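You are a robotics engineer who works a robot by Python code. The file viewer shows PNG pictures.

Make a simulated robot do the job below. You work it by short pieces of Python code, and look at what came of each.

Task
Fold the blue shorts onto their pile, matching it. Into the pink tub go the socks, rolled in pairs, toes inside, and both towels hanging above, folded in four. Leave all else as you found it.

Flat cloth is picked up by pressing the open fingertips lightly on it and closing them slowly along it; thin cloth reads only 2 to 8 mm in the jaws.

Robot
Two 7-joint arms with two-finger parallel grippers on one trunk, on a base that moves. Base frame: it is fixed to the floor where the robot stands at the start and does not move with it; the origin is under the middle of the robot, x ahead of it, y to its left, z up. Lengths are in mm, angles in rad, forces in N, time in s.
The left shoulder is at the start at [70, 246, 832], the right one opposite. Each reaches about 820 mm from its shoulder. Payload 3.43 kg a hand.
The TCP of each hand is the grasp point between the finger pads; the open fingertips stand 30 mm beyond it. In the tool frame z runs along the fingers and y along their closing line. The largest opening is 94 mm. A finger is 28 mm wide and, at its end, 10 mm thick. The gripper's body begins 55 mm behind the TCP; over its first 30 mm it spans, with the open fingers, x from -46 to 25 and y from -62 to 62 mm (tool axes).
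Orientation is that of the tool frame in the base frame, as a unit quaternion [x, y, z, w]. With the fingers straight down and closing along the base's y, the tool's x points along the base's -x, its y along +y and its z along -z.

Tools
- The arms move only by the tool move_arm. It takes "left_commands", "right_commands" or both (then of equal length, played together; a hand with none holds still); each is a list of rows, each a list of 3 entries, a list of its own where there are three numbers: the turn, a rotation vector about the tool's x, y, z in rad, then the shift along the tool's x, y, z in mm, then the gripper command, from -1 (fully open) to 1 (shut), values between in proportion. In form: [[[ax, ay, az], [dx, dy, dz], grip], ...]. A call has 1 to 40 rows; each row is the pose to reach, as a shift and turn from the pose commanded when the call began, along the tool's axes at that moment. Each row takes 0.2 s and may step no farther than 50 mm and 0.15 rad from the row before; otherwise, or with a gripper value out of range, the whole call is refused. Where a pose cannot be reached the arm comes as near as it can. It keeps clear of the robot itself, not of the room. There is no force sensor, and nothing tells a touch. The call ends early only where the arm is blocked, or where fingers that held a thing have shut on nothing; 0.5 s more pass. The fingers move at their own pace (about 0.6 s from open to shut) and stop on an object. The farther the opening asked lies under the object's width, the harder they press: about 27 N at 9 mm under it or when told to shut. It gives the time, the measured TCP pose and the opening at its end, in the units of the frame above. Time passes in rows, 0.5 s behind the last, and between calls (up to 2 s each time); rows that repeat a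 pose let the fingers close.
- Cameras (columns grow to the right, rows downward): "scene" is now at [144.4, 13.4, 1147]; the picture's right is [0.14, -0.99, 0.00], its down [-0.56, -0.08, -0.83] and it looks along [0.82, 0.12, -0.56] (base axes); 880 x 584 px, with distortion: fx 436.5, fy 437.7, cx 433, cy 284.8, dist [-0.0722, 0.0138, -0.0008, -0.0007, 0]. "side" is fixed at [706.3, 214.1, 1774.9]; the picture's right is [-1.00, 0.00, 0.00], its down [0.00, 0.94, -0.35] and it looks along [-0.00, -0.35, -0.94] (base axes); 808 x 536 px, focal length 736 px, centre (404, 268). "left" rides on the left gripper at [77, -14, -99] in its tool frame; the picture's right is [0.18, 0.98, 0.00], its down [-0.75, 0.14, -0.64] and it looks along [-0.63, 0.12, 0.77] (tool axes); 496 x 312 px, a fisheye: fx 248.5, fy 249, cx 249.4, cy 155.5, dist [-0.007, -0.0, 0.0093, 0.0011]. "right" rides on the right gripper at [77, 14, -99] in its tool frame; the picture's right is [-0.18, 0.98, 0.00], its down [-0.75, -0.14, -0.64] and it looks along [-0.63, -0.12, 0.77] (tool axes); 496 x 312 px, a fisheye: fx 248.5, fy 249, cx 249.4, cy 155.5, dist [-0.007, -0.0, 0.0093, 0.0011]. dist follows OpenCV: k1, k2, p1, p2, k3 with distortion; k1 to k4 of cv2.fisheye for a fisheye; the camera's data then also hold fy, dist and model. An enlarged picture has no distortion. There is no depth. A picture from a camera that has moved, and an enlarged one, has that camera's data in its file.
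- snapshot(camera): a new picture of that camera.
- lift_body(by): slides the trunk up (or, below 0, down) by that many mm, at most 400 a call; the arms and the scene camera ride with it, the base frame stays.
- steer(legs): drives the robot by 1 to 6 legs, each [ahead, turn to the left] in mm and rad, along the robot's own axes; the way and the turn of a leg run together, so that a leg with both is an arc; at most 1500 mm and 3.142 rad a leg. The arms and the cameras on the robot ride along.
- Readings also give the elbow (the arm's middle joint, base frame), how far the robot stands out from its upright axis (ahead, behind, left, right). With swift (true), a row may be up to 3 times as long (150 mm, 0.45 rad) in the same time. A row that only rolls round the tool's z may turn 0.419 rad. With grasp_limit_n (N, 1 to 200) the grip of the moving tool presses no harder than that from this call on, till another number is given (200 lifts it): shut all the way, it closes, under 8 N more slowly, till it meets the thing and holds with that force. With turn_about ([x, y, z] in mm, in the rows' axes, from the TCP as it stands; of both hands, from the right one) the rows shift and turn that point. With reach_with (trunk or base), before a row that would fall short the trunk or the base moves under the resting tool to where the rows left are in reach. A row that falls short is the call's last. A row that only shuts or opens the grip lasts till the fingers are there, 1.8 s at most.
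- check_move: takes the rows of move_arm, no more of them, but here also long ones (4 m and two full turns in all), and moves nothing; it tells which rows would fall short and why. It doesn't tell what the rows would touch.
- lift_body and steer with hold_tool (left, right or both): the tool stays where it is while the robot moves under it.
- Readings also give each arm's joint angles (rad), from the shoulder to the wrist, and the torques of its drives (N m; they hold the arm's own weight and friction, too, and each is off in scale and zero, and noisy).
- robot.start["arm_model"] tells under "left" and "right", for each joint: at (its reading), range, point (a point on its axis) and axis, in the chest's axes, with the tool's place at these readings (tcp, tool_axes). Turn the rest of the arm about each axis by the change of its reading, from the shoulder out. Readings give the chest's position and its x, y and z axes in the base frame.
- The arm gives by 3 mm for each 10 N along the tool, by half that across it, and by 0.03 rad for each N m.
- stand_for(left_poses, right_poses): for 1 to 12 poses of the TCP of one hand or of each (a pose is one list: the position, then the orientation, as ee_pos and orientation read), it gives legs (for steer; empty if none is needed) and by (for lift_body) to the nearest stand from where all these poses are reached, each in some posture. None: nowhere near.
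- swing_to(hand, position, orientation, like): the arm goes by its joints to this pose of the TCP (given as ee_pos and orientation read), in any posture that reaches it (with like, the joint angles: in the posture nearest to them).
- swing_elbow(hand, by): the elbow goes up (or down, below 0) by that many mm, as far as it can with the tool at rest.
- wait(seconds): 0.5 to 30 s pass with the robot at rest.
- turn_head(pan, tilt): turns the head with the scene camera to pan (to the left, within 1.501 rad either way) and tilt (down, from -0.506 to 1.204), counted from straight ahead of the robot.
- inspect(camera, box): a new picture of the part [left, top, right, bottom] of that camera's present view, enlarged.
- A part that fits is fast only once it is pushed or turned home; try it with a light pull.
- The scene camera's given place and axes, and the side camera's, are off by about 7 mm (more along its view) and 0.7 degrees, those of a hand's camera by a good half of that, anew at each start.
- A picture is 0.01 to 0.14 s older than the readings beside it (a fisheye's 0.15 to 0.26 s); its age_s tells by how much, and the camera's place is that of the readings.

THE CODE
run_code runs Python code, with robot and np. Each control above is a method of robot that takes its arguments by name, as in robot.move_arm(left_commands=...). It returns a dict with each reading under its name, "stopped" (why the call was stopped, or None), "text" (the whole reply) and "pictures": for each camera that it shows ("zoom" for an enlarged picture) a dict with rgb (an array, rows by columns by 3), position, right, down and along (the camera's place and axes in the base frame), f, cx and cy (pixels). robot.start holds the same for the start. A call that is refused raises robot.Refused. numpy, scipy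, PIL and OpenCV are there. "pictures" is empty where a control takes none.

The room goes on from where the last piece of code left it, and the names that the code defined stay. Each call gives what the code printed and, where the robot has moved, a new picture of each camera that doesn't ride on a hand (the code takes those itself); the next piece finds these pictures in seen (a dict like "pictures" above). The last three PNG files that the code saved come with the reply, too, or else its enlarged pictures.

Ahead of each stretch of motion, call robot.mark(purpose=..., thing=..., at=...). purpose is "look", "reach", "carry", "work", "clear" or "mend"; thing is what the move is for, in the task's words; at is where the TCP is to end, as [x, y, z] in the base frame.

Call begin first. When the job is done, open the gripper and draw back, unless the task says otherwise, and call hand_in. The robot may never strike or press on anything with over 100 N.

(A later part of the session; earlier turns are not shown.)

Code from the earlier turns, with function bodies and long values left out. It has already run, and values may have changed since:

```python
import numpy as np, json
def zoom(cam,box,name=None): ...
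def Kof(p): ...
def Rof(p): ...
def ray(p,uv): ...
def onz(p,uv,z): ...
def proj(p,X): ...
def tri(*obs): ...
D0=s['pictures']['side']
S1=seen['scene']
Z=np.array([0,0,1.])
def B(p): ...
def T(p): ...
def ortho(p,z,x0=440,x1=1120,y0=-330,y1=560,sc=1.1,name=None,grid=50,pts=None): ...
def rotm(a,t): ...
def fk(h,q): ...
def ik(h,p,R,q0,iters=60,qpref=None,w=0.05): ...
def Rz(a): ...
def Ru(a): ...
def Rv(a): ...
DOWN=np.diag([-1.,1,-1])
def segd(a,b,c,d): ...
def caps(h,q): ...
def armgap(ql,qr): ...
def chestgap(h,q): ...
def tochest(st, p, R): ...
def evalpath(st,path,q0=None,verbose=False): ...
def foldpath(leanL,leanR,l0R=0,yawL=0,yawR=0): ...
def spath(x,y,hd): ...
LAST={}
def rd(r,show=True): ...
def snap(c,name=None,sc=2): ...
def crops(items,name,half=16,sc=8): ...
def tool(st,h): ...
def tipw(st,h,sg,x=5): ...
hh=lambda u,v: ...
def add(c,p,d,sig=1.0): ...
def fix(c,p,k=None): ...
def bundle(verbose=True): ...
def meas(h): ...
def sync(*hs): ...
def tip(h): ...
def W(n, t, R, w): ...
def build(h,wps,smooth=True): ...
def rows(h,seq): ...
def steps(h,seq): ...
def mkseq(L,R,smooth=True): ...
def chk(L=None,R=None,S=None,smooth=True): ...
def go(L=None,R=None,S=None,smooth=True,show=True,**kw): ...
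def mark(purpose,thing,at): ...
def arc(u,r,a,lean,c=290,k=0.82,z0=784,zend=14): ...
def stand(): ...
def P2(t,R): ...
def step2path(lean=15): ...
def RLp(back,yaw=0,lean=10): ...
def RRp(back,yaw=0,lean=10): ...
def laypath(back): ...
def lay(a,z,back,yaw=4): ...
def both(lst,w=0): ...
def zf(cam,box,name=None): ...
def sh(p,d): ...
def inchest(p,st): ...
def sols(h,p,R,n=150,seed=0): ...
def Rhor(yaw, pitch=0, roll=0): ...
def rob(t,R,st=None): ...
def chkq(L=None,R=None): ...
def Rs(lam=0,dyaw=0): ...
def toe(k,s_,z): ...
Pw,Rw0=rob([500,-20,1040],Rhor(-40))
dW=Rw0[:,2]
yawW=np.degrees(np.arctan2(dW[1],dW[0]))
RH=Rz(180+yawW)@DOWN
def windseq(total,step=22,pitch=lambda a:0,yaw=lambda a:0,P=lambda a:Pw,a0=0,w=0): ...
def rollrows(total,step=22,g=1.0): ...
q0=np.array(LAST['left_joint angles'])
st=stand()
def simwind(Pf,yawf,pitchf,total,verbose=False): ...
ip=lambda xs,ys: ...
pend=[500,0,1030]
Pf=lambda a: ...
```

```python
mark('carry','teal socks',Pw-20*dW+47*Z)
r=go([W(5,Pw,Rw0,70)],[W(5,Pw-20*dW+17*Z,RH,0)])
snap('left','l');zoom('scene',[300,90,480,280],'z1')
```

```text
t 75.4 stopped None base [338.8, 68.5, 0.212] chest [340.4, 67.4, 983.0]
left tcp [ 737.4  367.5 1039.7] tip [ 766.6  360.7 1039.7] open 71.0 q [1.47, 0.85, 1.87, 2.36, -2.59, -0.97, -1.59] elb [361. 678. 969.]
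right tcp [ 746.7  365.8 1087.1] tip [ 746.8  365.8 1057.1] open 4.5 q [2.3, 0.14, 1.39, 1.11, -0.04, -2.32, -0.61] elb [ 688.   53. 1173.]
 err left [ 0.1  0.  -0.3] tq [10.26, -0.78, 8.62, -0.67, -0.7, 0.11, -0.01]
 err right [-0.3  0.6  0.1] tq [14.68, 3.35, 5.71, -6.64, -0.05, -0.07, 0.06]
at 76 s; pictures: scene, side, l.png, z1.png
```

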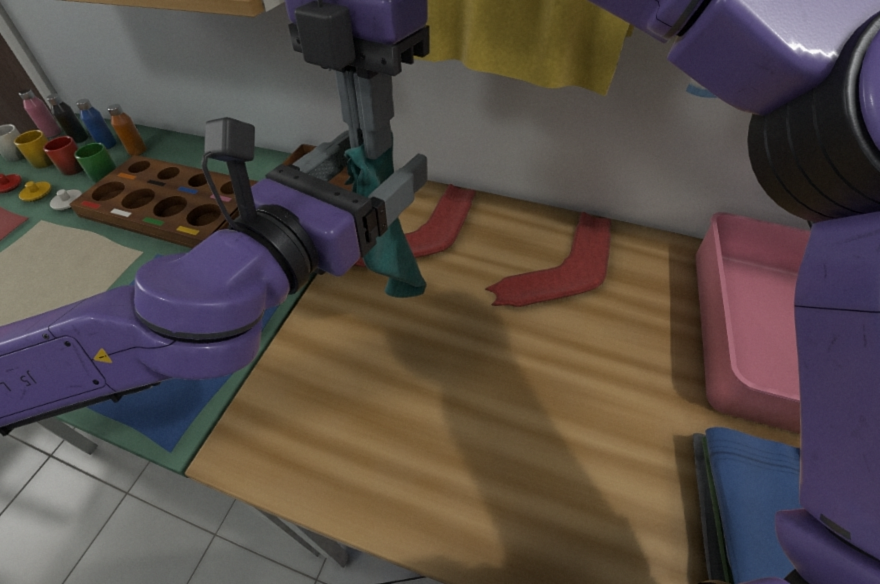

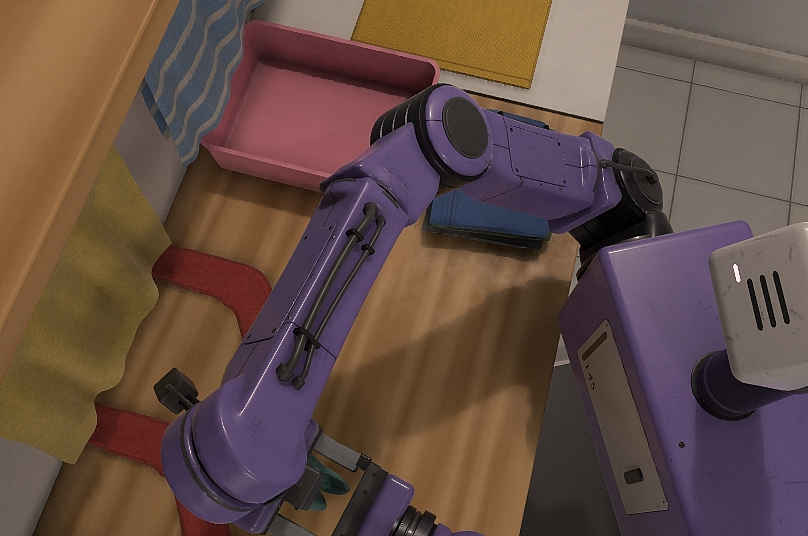

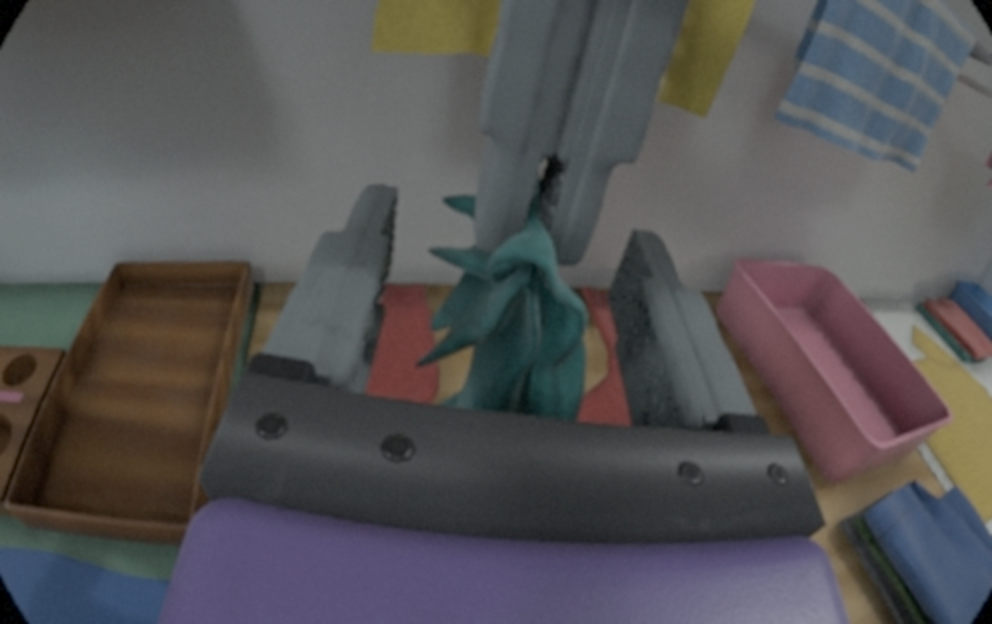

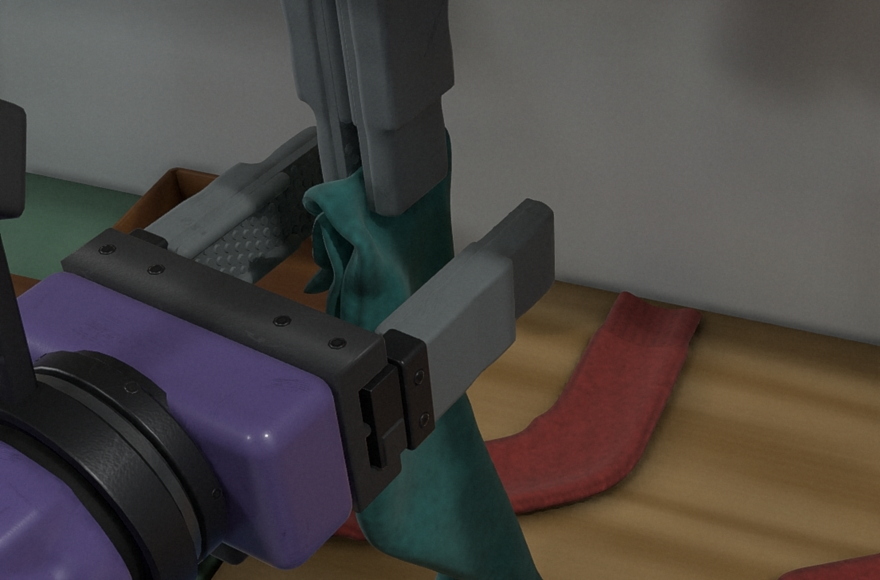

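```python
mark('work','teal socks',Pw-30*dW)
r=go([W(4,Pw,Rw0,12),W(2,Pw,Rw0,0)],None,smooth=False)
if LAST['left_opening']>2:
    mark('clear','teal socks',Pw+20*dW+120*Z)
    r=go(None,[W(2,Pw-20*dW+18*Z,RH,20),W(3,Pw-12*dW+65*Z,RH,30),W(3,Pw+25*dW+90*Z+[-20,-40,0],Rz(-15)@RH,50)])
snap('left','l');zoom('scene',[300,90,480,280],'z1');snap('right','r')
```

```text
t 79.8 stopped None base [338.8, 68.5, 0.212] chest [340.3, 67.5, 983.0]
left tcp [ 736.8  368.  1039.4] tip [ 766.1  361.4 1039.5] open 10.5 q [1.46, 0.85, 1.87, 2.37, -2.6, -0.98, -1.58] elb [361. 678. 969.]
right tcp [ 746.6  365.8 1087.4] tip [ 746.7  365.7 1057.4] open 4.7 q [2.3, 0.14, 1.39, 1.11, -0.04, -2.32, -0.6] elb [ 688.   53. 1173.]
 err left [-0.5  0.6 -0.6] tq [10.34, -0.73, 9.09, 0.26, -0.8, 0.43, -0.04]
t 82.4 stopped None base [338.8, 68.5, 0.212] chest [340.4, 67.7, 982.4]
left tcp [ 736.6  368.2 1039.4] tip [ 765.8  361.5 1039.5] open 10.1 q [1.46, 0.86, 1.87, 2.37, -2.6, -0.97, -1.58] elb [361. 678. 969.]
right tcp [ 770.3  315.6 1159.7] tip [ 770.3  315.6 1129.7] open 49.7 q [2.48, 0.16, 1.22, 0.95, 0.29, -2.55, -0.36] elb [ 661.   33. 1204.]
 err right [-0.6  0.6 -0.3] tq [14.83, 3.73, 4.21, -6.76, -0.05, -0.08, 0.1]
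at 83 s; pictures: scene, side, l.png, z1.png, r.png
```

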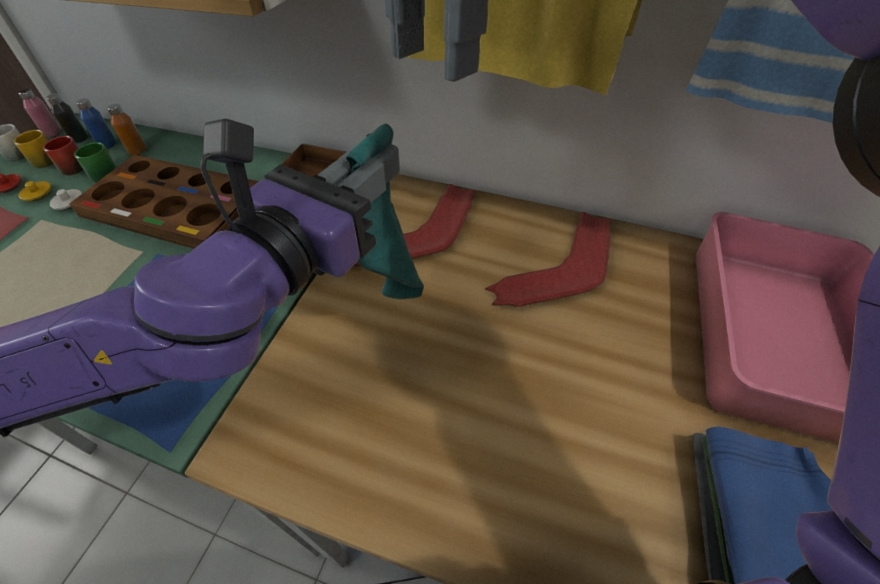

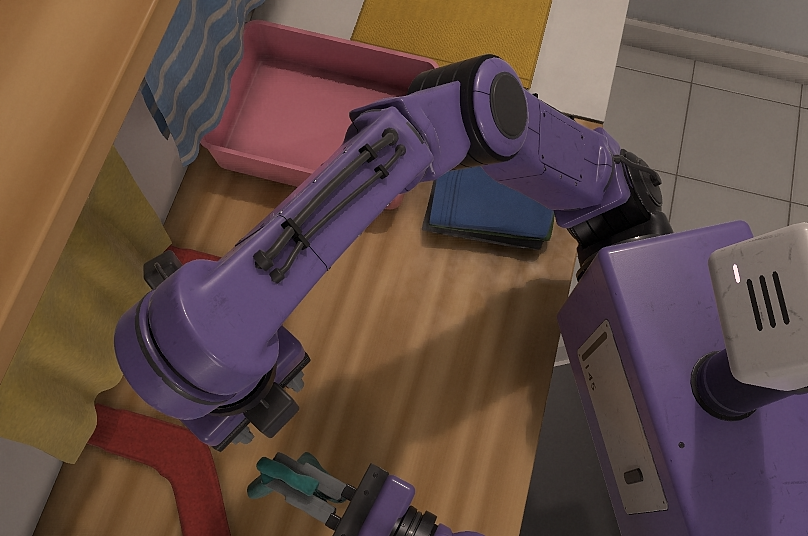

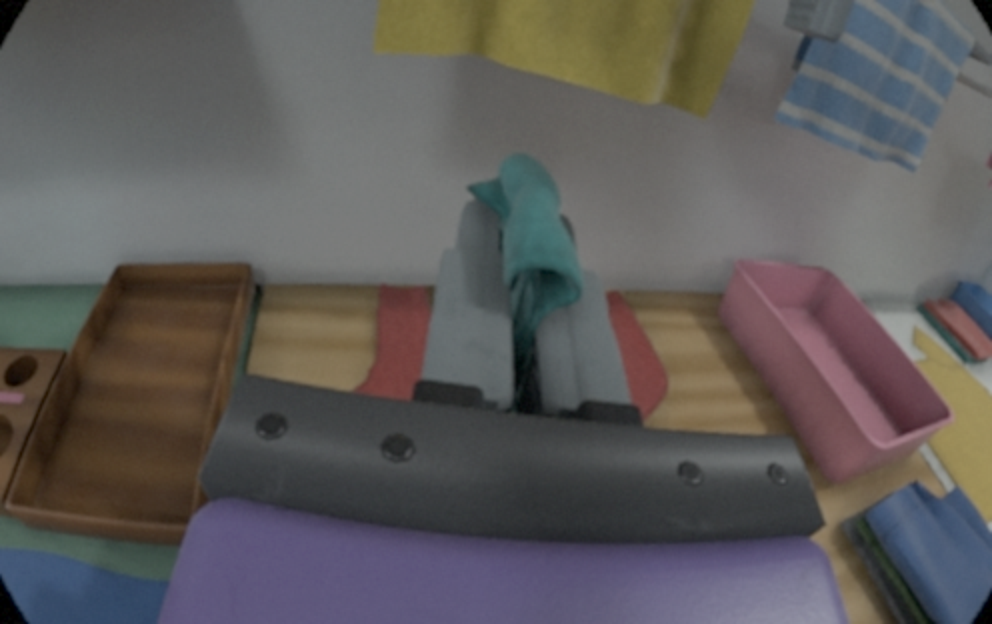

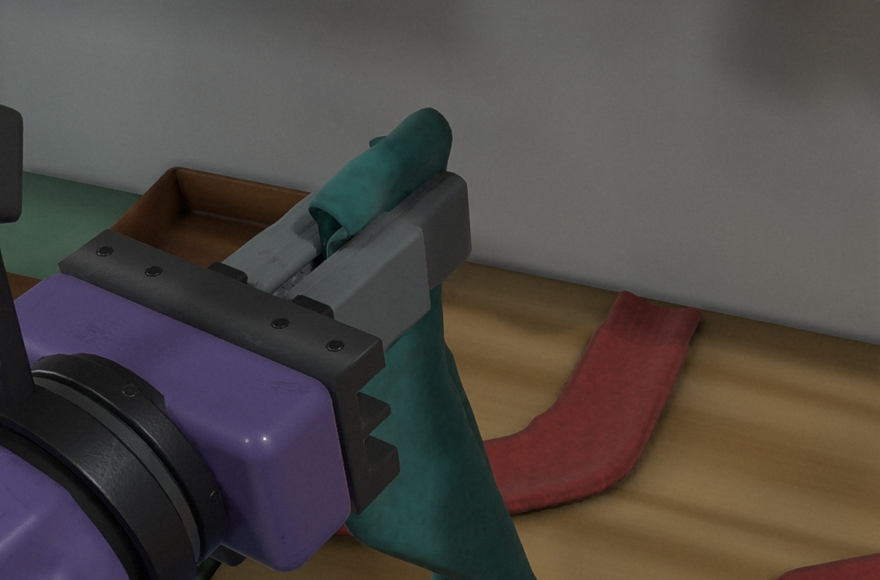

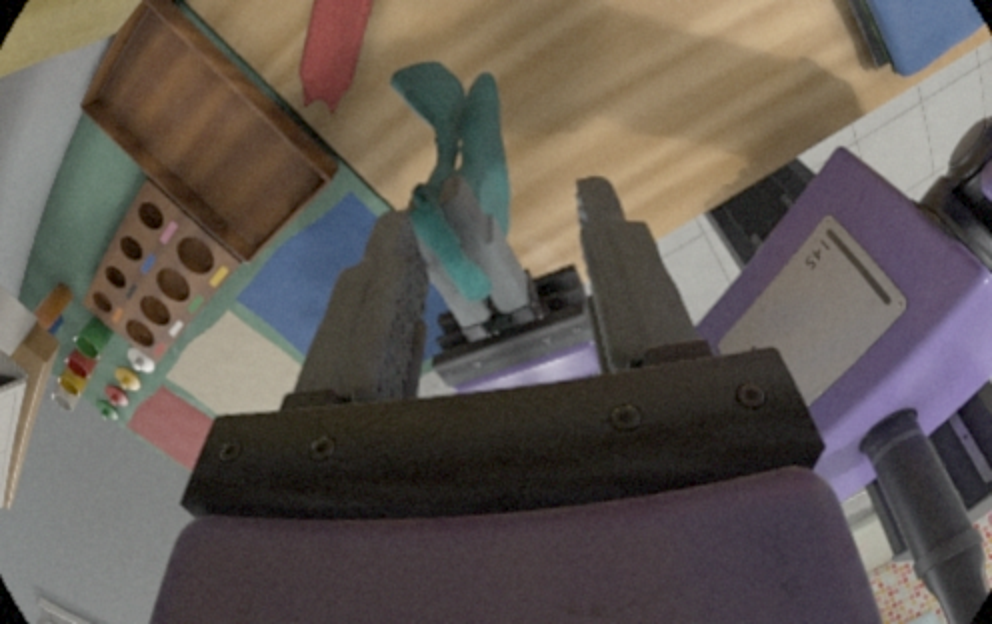

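```python
mark('work','teal socks',Pw-30*dW)
r=go(windseq(140,step=18),None,smooth=False)
snap('left','l');zoom('scene',[300,90,480,310],'z1');snap('right','r')
```

```text
t 85.6 stopped None base [338.8, 68.5, 0.212] chest [340.4, 67.4, 982.0]
left tcp [ 737.5  368.3 1040.1] tip [ 766.7  361.5 1040.1] open 9.9 q [1.0, 0.66, 2.3, 2.36, -2.48, -1.1, 0.47] elb [382. 644. 868.]
right tcp [ 770.4  315.2 1159.6] tip [ 770.3  315.2 1129.6] open 49.7 q [2.48, 0.16, 1.22, 0.95, 0.29, -2.56, -0.36] elb [ 661.   33. 1204.]
 err left [0.2 0.9 0.1] tq [9.98, -0.92, 7.85, 1.31, -0.54, 0.53, 0.05]
at 87 s; pictures: scene, side, l.png, z1.png, r.png
```

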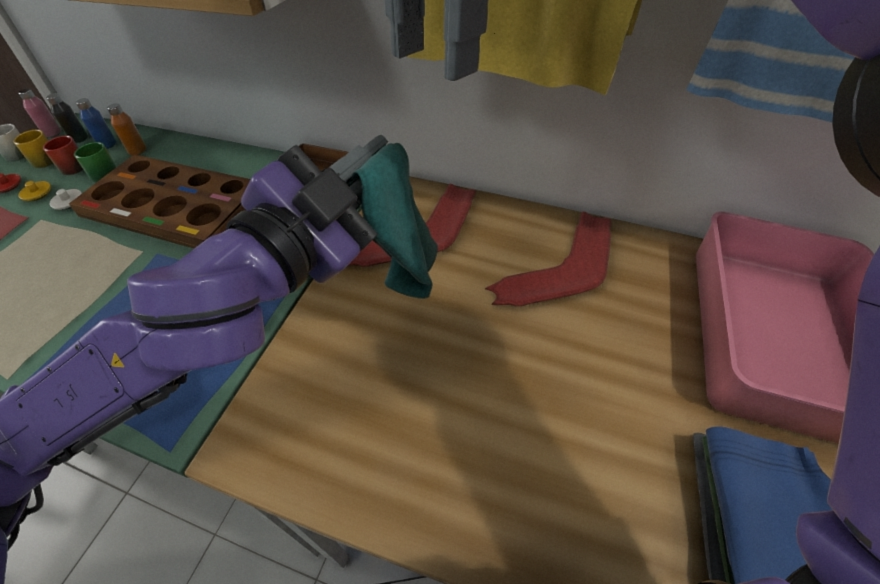

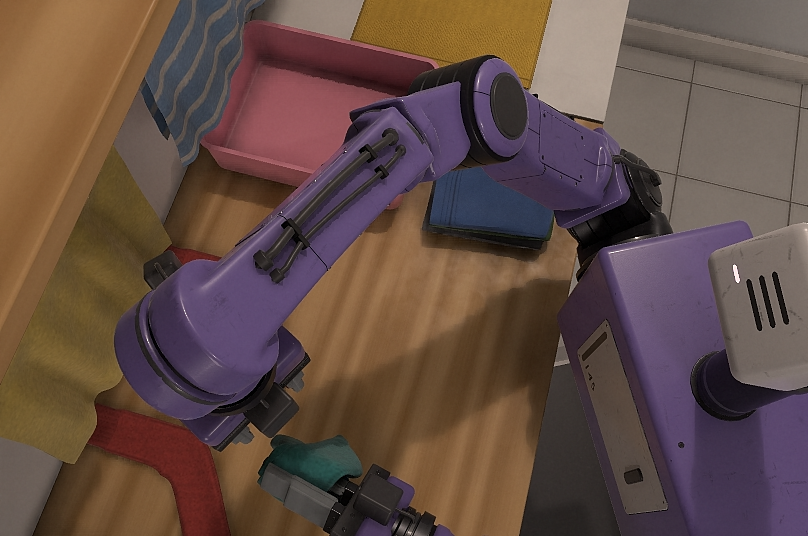

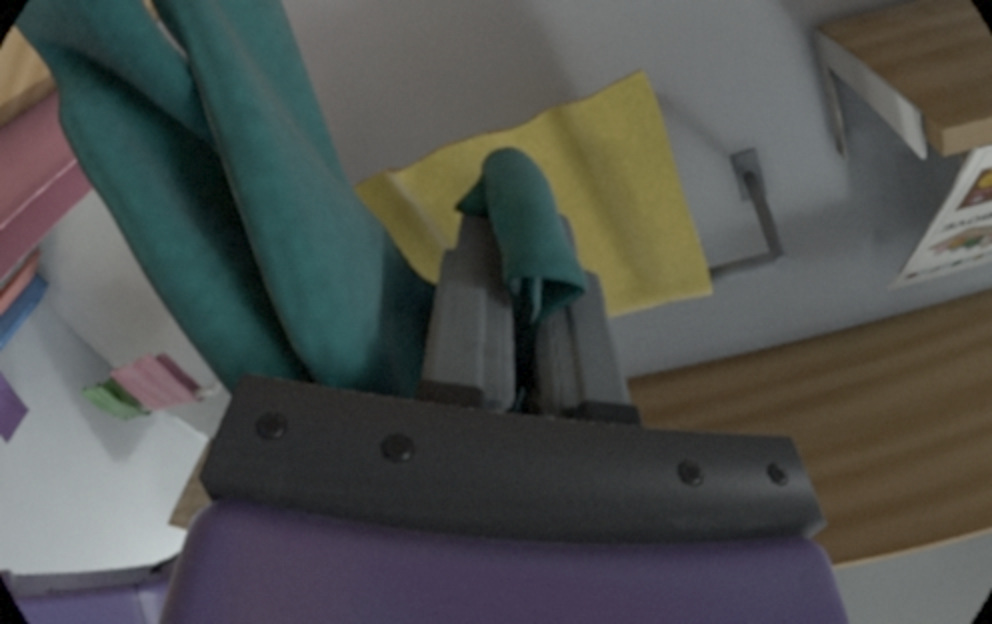

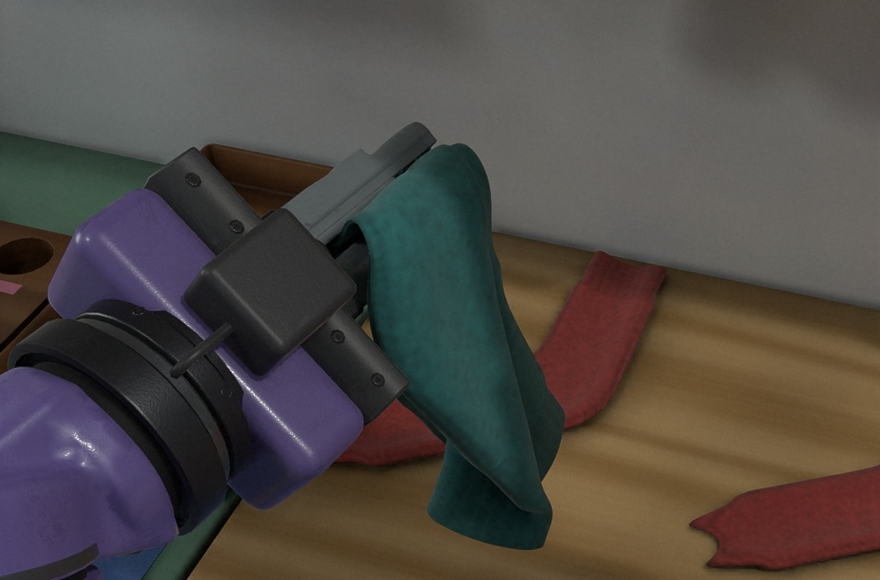

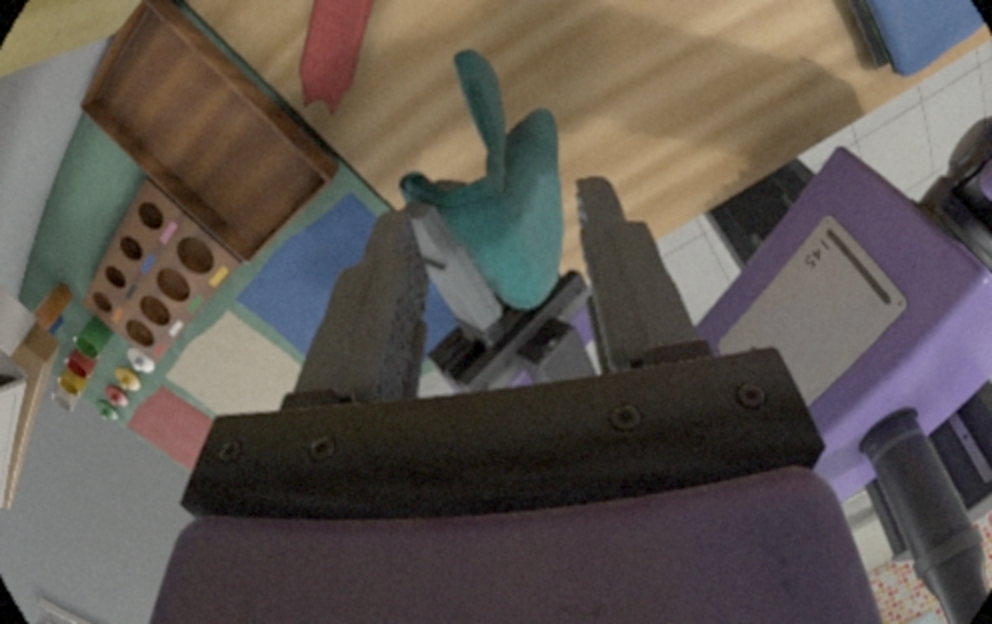

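```python
yw=ip([140,290],[0,-48])
Lw=windseq(290,step=7.6,yaw=yw,a0=140)
r=chk(Lw,smooth=False)
if 'every row' in r['text']:
    r=go(Lw,None,smooth=False)
    snap('left','l');zoom('scene',[280,90,480,310],'z1');snap('right','r')
```

```text
{'left': (20, (np.float64(1.3), 0.137))}
every row is in reach
t 93.2 stopped None base [338.8, 68.5, 0.212] chest [340.4, 67.4, 982.3]
left tcp [ 751.8  387.7 1039.7] tip [ 766.3  361.5 1039.7] open 9.8 q [1.2, 0.79, 2.17, 1.83, -0.46, -0.81, 1.18] elb [368. 668. 919.]
right tcp [ 770.4  315.2 1159.6] tip [ 770.3  315.2 1129.6] open 49.7 q [2.48, 0.16, 1.22, 0.95, 0.29, -2.55, -0.36] elb [ 661.   33. 1204.]
 err left [-0.3  0.9 -0.3] tq [13.66, -0.22, 9.2, 1.17, 0.68, 0.79, 0.11]
at 94 s; pictures: scene, side, l.png, z1.png, r.png
```

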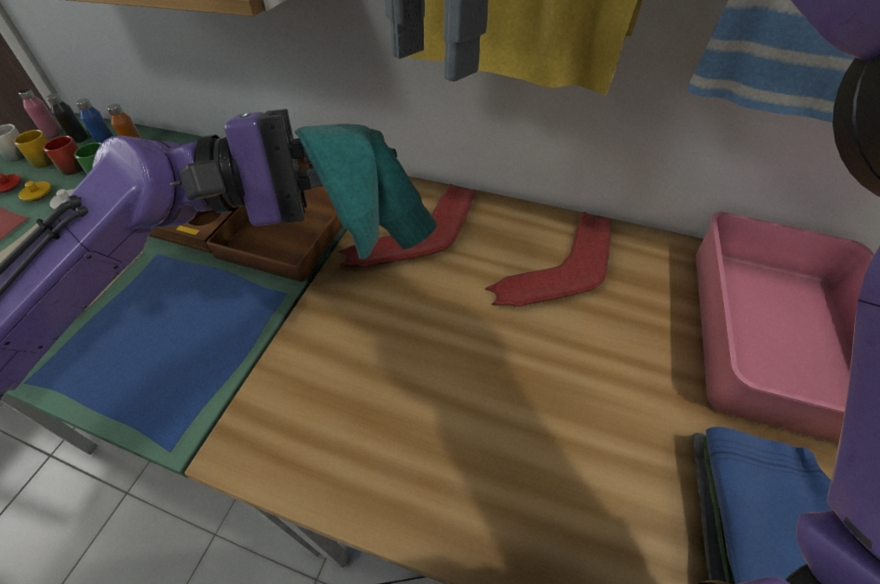

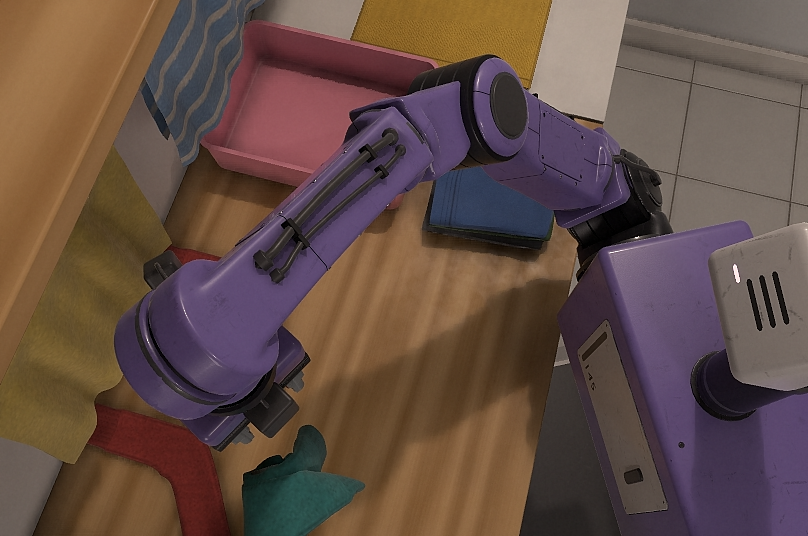

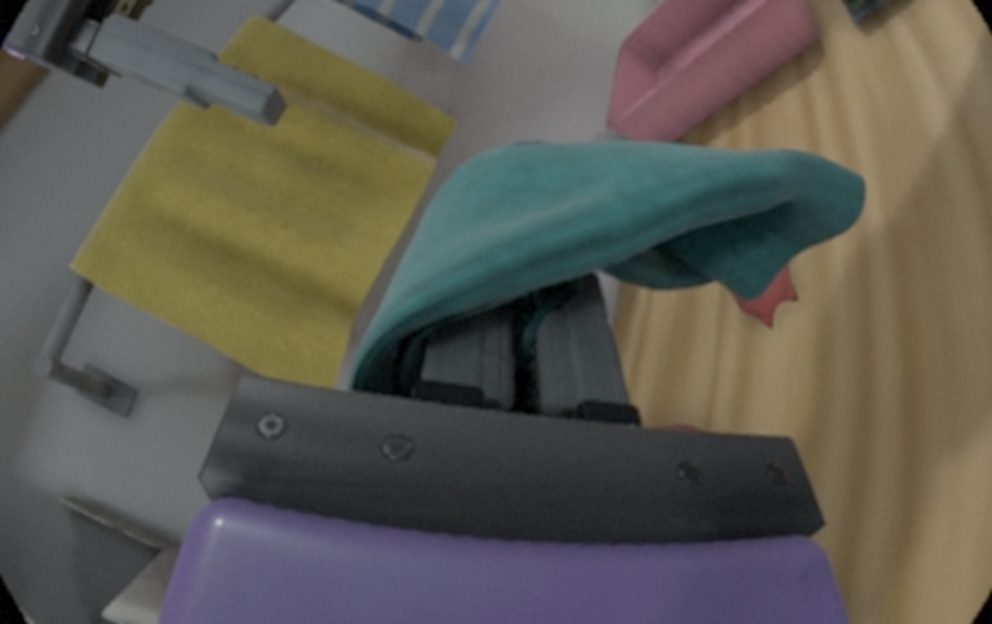

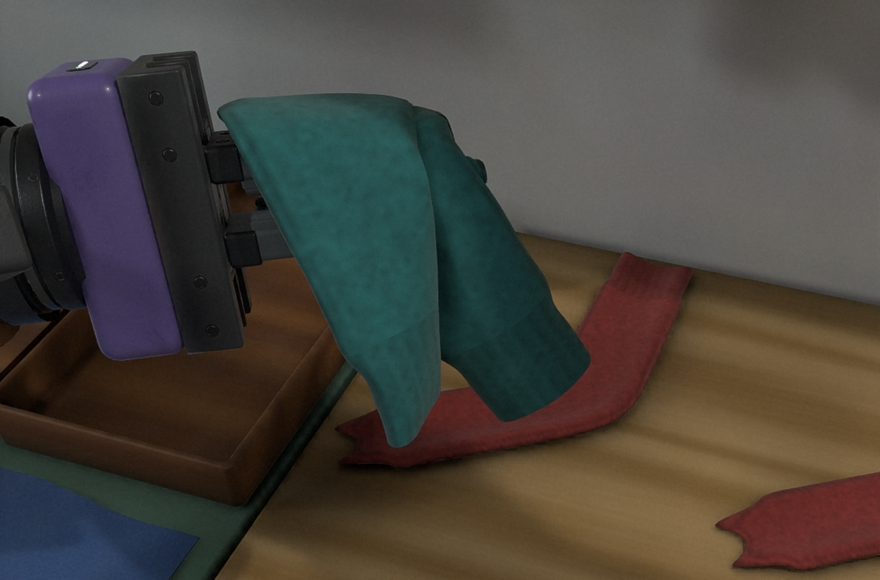

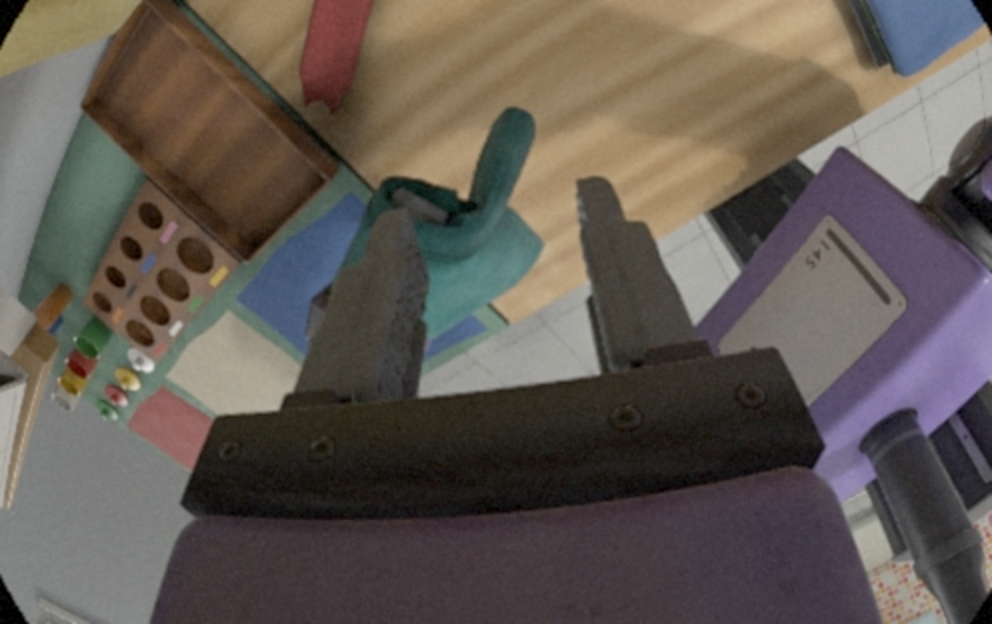

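```python
pt=ip([290,320],[0,35]);Pf=lambda a:Pw+Z*np.interp(a,[290,320],[0,15])
Lw=windseq(320,step=4.5,yaw=yw,pitch=pt,P=Pf,a0=290)
r=chk(Lw,smooth=False)
if 'every row' in r['text']:
    r=go(Lw,None,smooth=False)
    snap('left','l');zoom('scene',[260,90,480,310],'z1');snap('right','r')
```

```text
{'left': (7, (np.float64(1.4), 0.115))}
every row is in reach
t 97.1 stopped None base [338.8, 68.5, 0.212] chest [340.3, 67.5, 982.3]
left tcp [ 754.5  383.3 1037.6] tip [ 766.3  361.7 1054.8] open 9.9 q [0.82, 0.58, 2.33, 1.8, 0.17, -0.74, 0.84] elb [377. 620. 825.]
right tcp [ 770.2  315.3 1159.6] tip [ 770.2  315.3 1129.6] open 49.7 q [2.48, 0.16, 1.22, 0.95, 0.29, -2.55, -0.36] elb [ 661.   33. 1204.]
 err left [-0.2  1.2 -0.2] tq [12.36, 0.27, 8.23, 4.65, 0.55, 0.25, 0.06]
at 98 s; pictures: scene, side, l.png, z1.png, r.png
```

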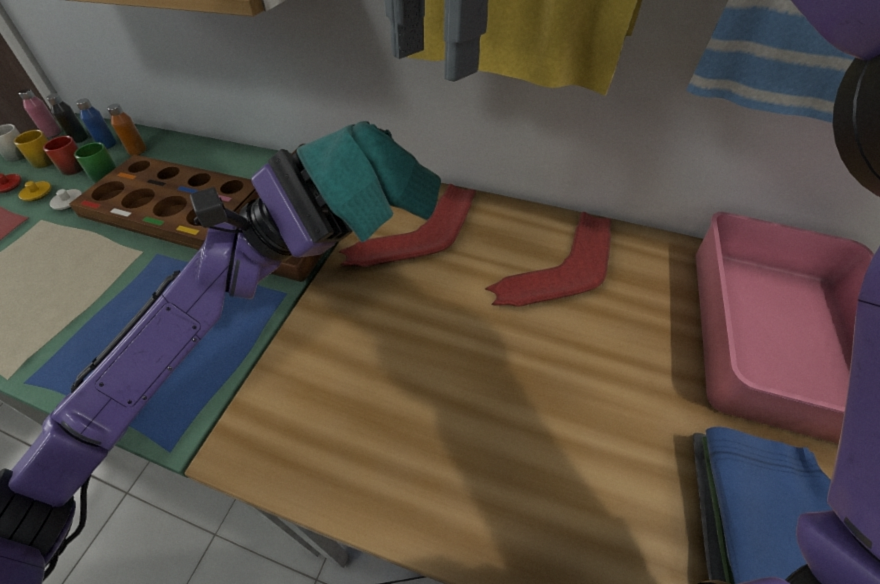

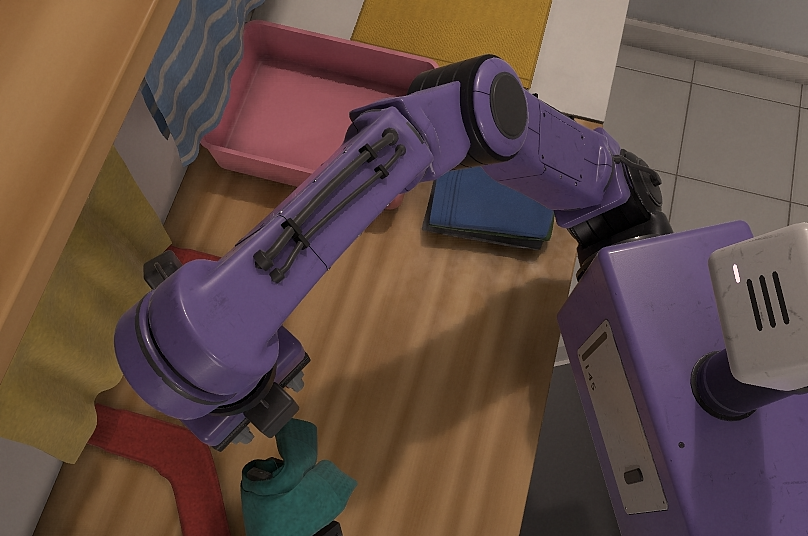

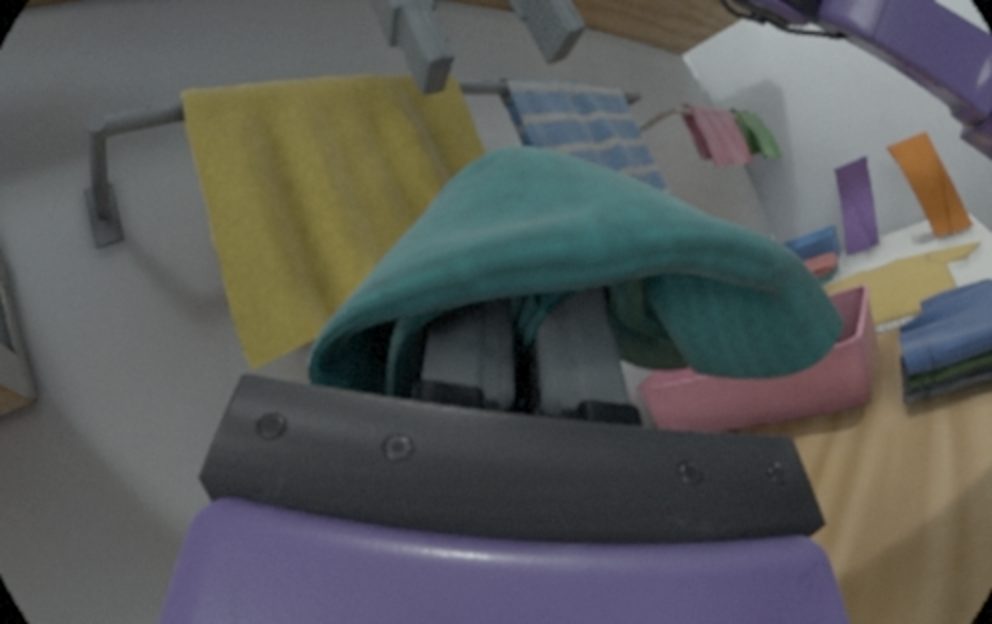

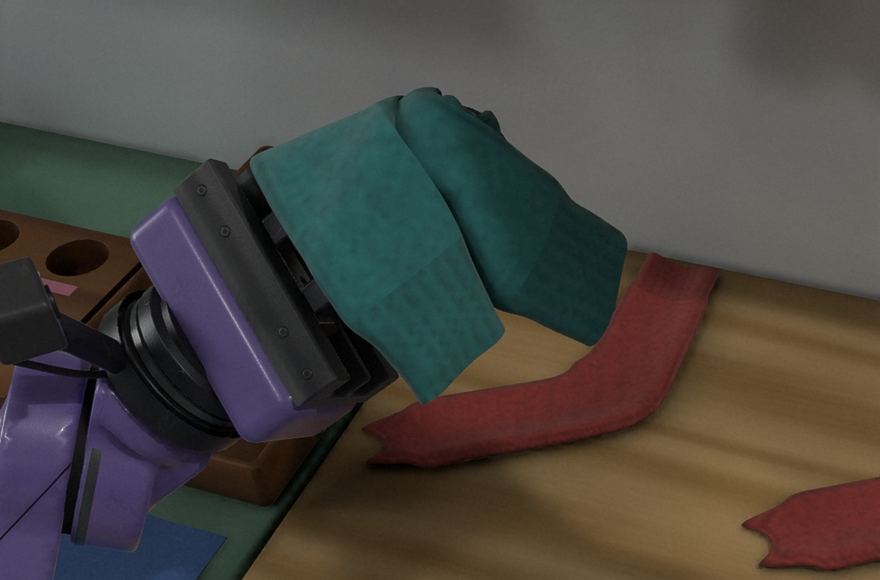

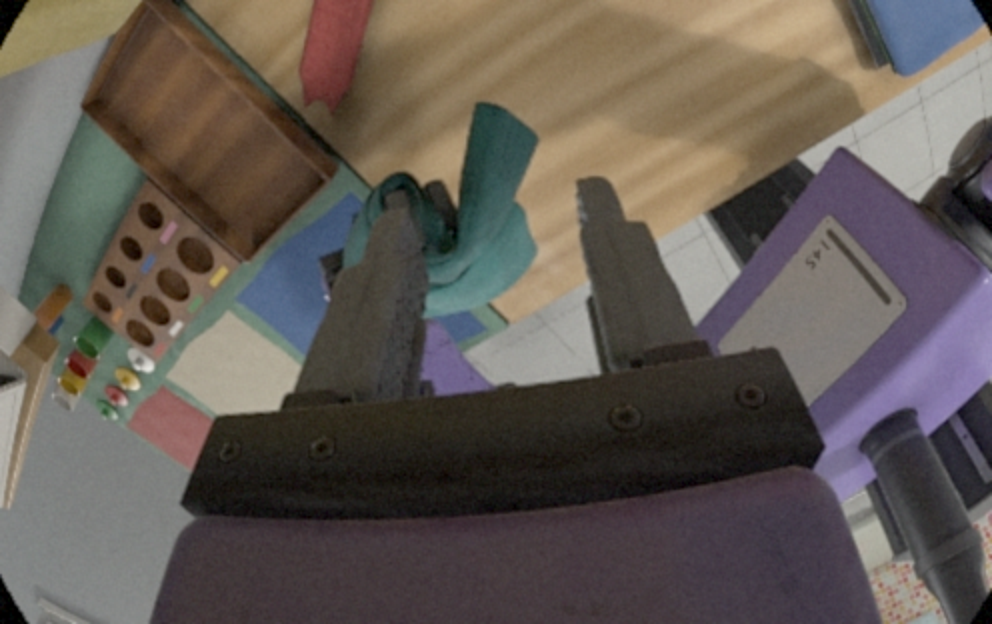

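```python
d2=Rhor(yawW-48)[:,2];Pw2=Pw+Z*65
Pf=lambda a:Pw+Z*np.interp(a,[260,320],[65,15]);pt=ip([240,320],[45,35])
Lw=windseq(185,step=7.5,yaw=lambda a:-48,pitch=pt,P=Pf,a0=320)
Rw=[W(6,Pw2+95*d2+85*Z,Rz(-40)@RH,70)]
r=chk(Lw,Rw,smooth=False)
if 'every row' in r['text']:
    mark('mend','teal socks',Pw2-20*Z)
    r=go(Lw,Rw,smooth=False)
    snap('left','l');zoom('scene',[240,50,480,290],'z1');snap('right','r')
```

```text
{'left': (18, (np.float64(5.9), 0.132)), 'right': (18, (np.float64(13.7), 0.073))}
right hand would fall short: row 6, 7, 8, 9, 10, 11, 12, 13, 14, 15, 16, 17, 18 (row 6: joint 6 at its end (1 is at the shoulder); short by 11.0 mm and 0.052 rad; the last pose is in reach with the trunk moved by 100.0 mm; with reach_with the robot looks for a place from which the rows are in reach)
at 100 s; pictures: scene, side
```

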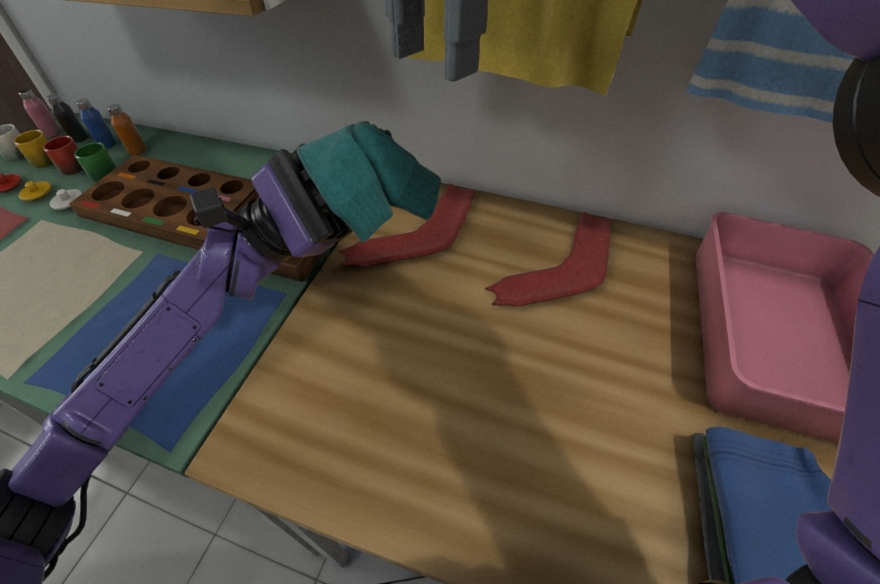

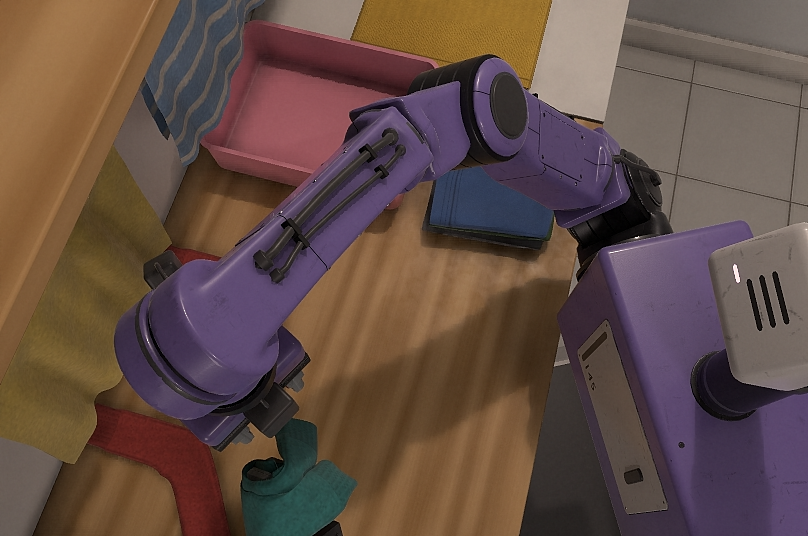

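```python
yaw2=yawW-48
def RG(lean,yaw=None):  # right hand over the roll, camera on the far end, leaning away from the left hand
    yaw=yaw2 if yaw is None else yaw
    return Rz(yaw)@Rv(lean)@Rz(180)@DOWN
print(RG(25)[:,2],d2)
Rw=[W(7,Pw2+115*d2+25*Z,RG(22),70)]
r=chk(Lw,Rw,smooth=False)
if 'every row' in r['text']:
    mark('mend','teal socks',Pw2-20*Z)
    r=go(Lw,Rw,smooth=False)
    snap('left','l');zoom('scene',[240,50,480,290],'z1');snap('right','r')
```

```text
[-0.2   0.37 -0.91] [ 0.48 -0.88  0.  ]
{'left': (18, (np.float64(5.9), 0.132)), 'right': (18, (np.float64(12.4), 0.098))}
every row is in reach
t 104.0 stopped None base [338.8, 68.5, 0.212] chest [340.5, 67.4, 982.6]
left tcp [ 756.3  379.7 1083.1] tip [ 766.6  361.2 1104.3] open 9.8 q [0.83, 0.48, 2.37, 1.78, 0.32, -0.72, -1.66] elb [400. 602. 819.]
right tcp [ 827.4  250.6 1157.4] tip [ 822.   260.5 1129.6] open 69.5 q [2.48, 0.51, 1.15, 1.12, 0.2, -2.18, -0.16] elb [ 692.  -62. 1185.]
 err left [-0.   0.5 -0.7] tq [13.71, -0.66, 7.57, 4.76, 0.27, 0.07, -0.09]
 err right [-0.1  0.5 -0.4] tq [14.4, -0.9, 5.65, -6.3, 0.25, 0.26, 0.07]
at 104 s; pictures: scene, side, l.png, z1.png, r.png
```

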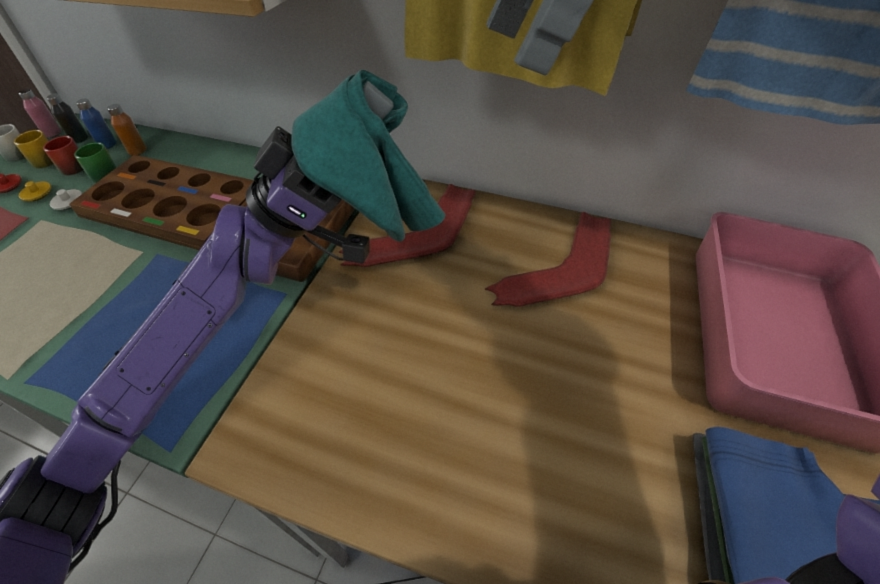

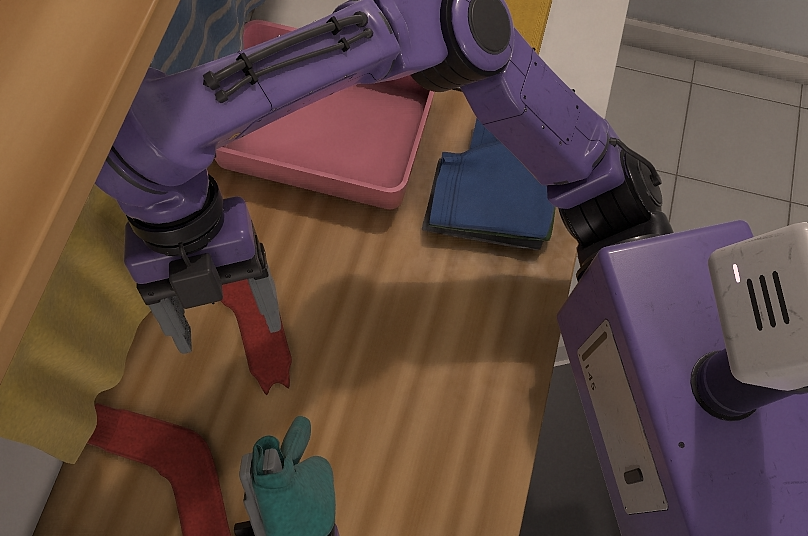

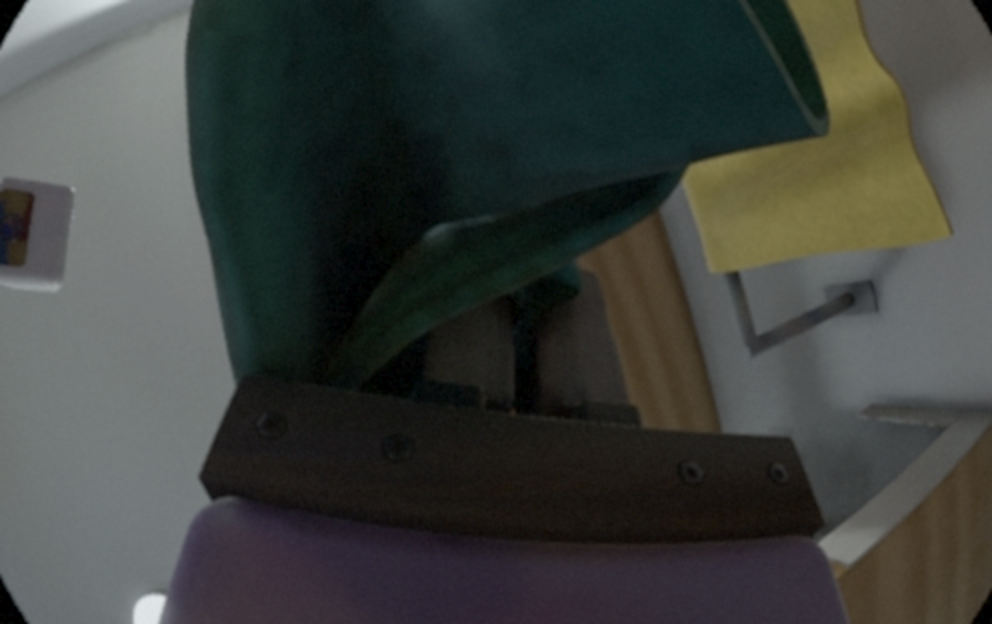

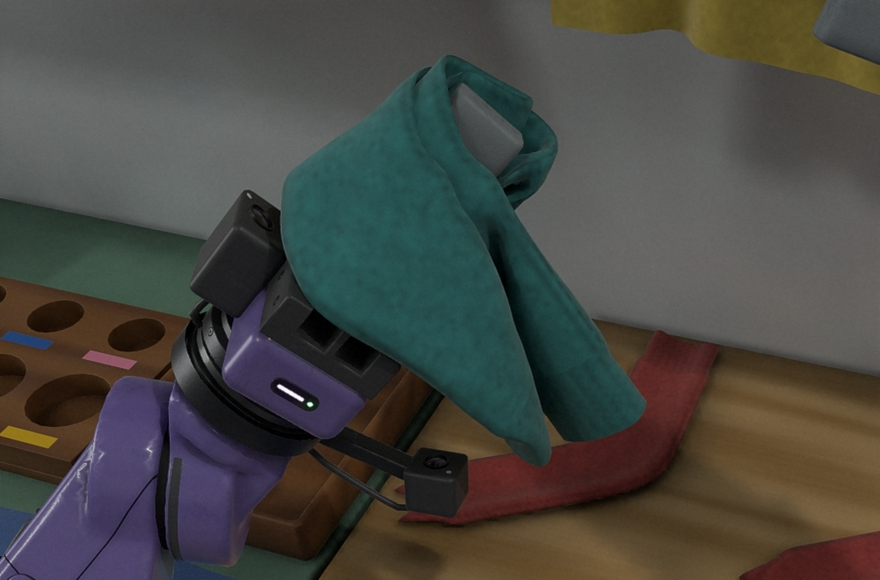

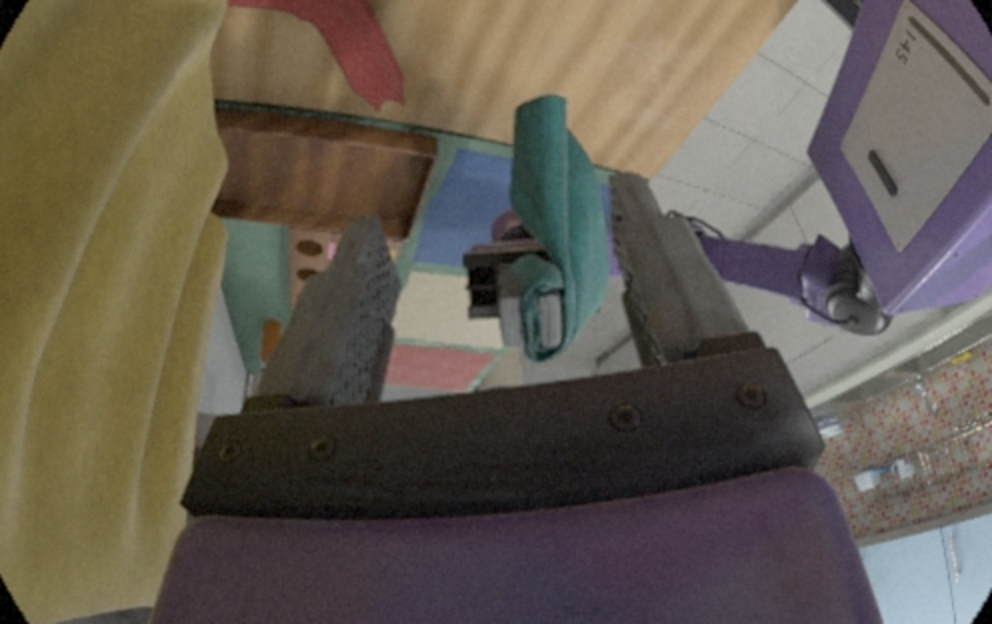

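```python
def onu(p,uv,u):
    d=T(ray(p,uv));o=T(p['position']);return o+d*((u-o[0])/d[:,0])[:,None]
fS1=fix('scene',S1);fD0=fix('side',D0)
print('shelf back',onu(fS1,[(240,190),(600,160),(860,144)],1079))
zs_=onu(fS1,[(600,160)],1079)[0,2]
print('shelf front',T(onz(fS1,[(135,154),(500,108),(860,72)],zs_)))
for u in (950,970,990): print('rail',u,onu(fS1,[(506,286),(341,288),(711,284)],u).round())
nW=np.array([d2[1],-d2[0],0])
P3=np.array([712,378,1085.])
Lw=[W(8,P3,Rhor(yaw2,0,-185),0)]
Rw=[W(5,P3+135*d2-30*Z+10*nW,RG(55),70),W(5,P3+75*d2-115*Z+18*nW,RG(88),70)]
r=chk(Lw,Rw)
```

```text
shelf back [[1079.    813.49 1499.61]
 [1079.    -63.56 1501.27]
 [1079.   -537.5  1501.86]]
shelf front [[ 782.24  824.88 1501.27]
 [ 786.03  110.03 1501.27]
 [ 775.31 -355.88 1501.27]]
rail 950 [[ 950.  120. 1239.]
 [ 950.  454. 1239.]
 [ 950. -224. 1239.]]
rail 970 [[ 970.  122. 1240.]
 [ 970.  464. 1239.]
 [ 970. -231. 1239.]]
rail 990 [[ 990.  124. 1241.]
 [ 990.  474. 1240.]
 [ 990. -237. 1240.]]
{'left': (10, (np.float64(8.7), 0.098)), 'right': (10, (np.float64(26.3), 0.115))}
every row is in reach
at 104 s; pictures: scene, side
```

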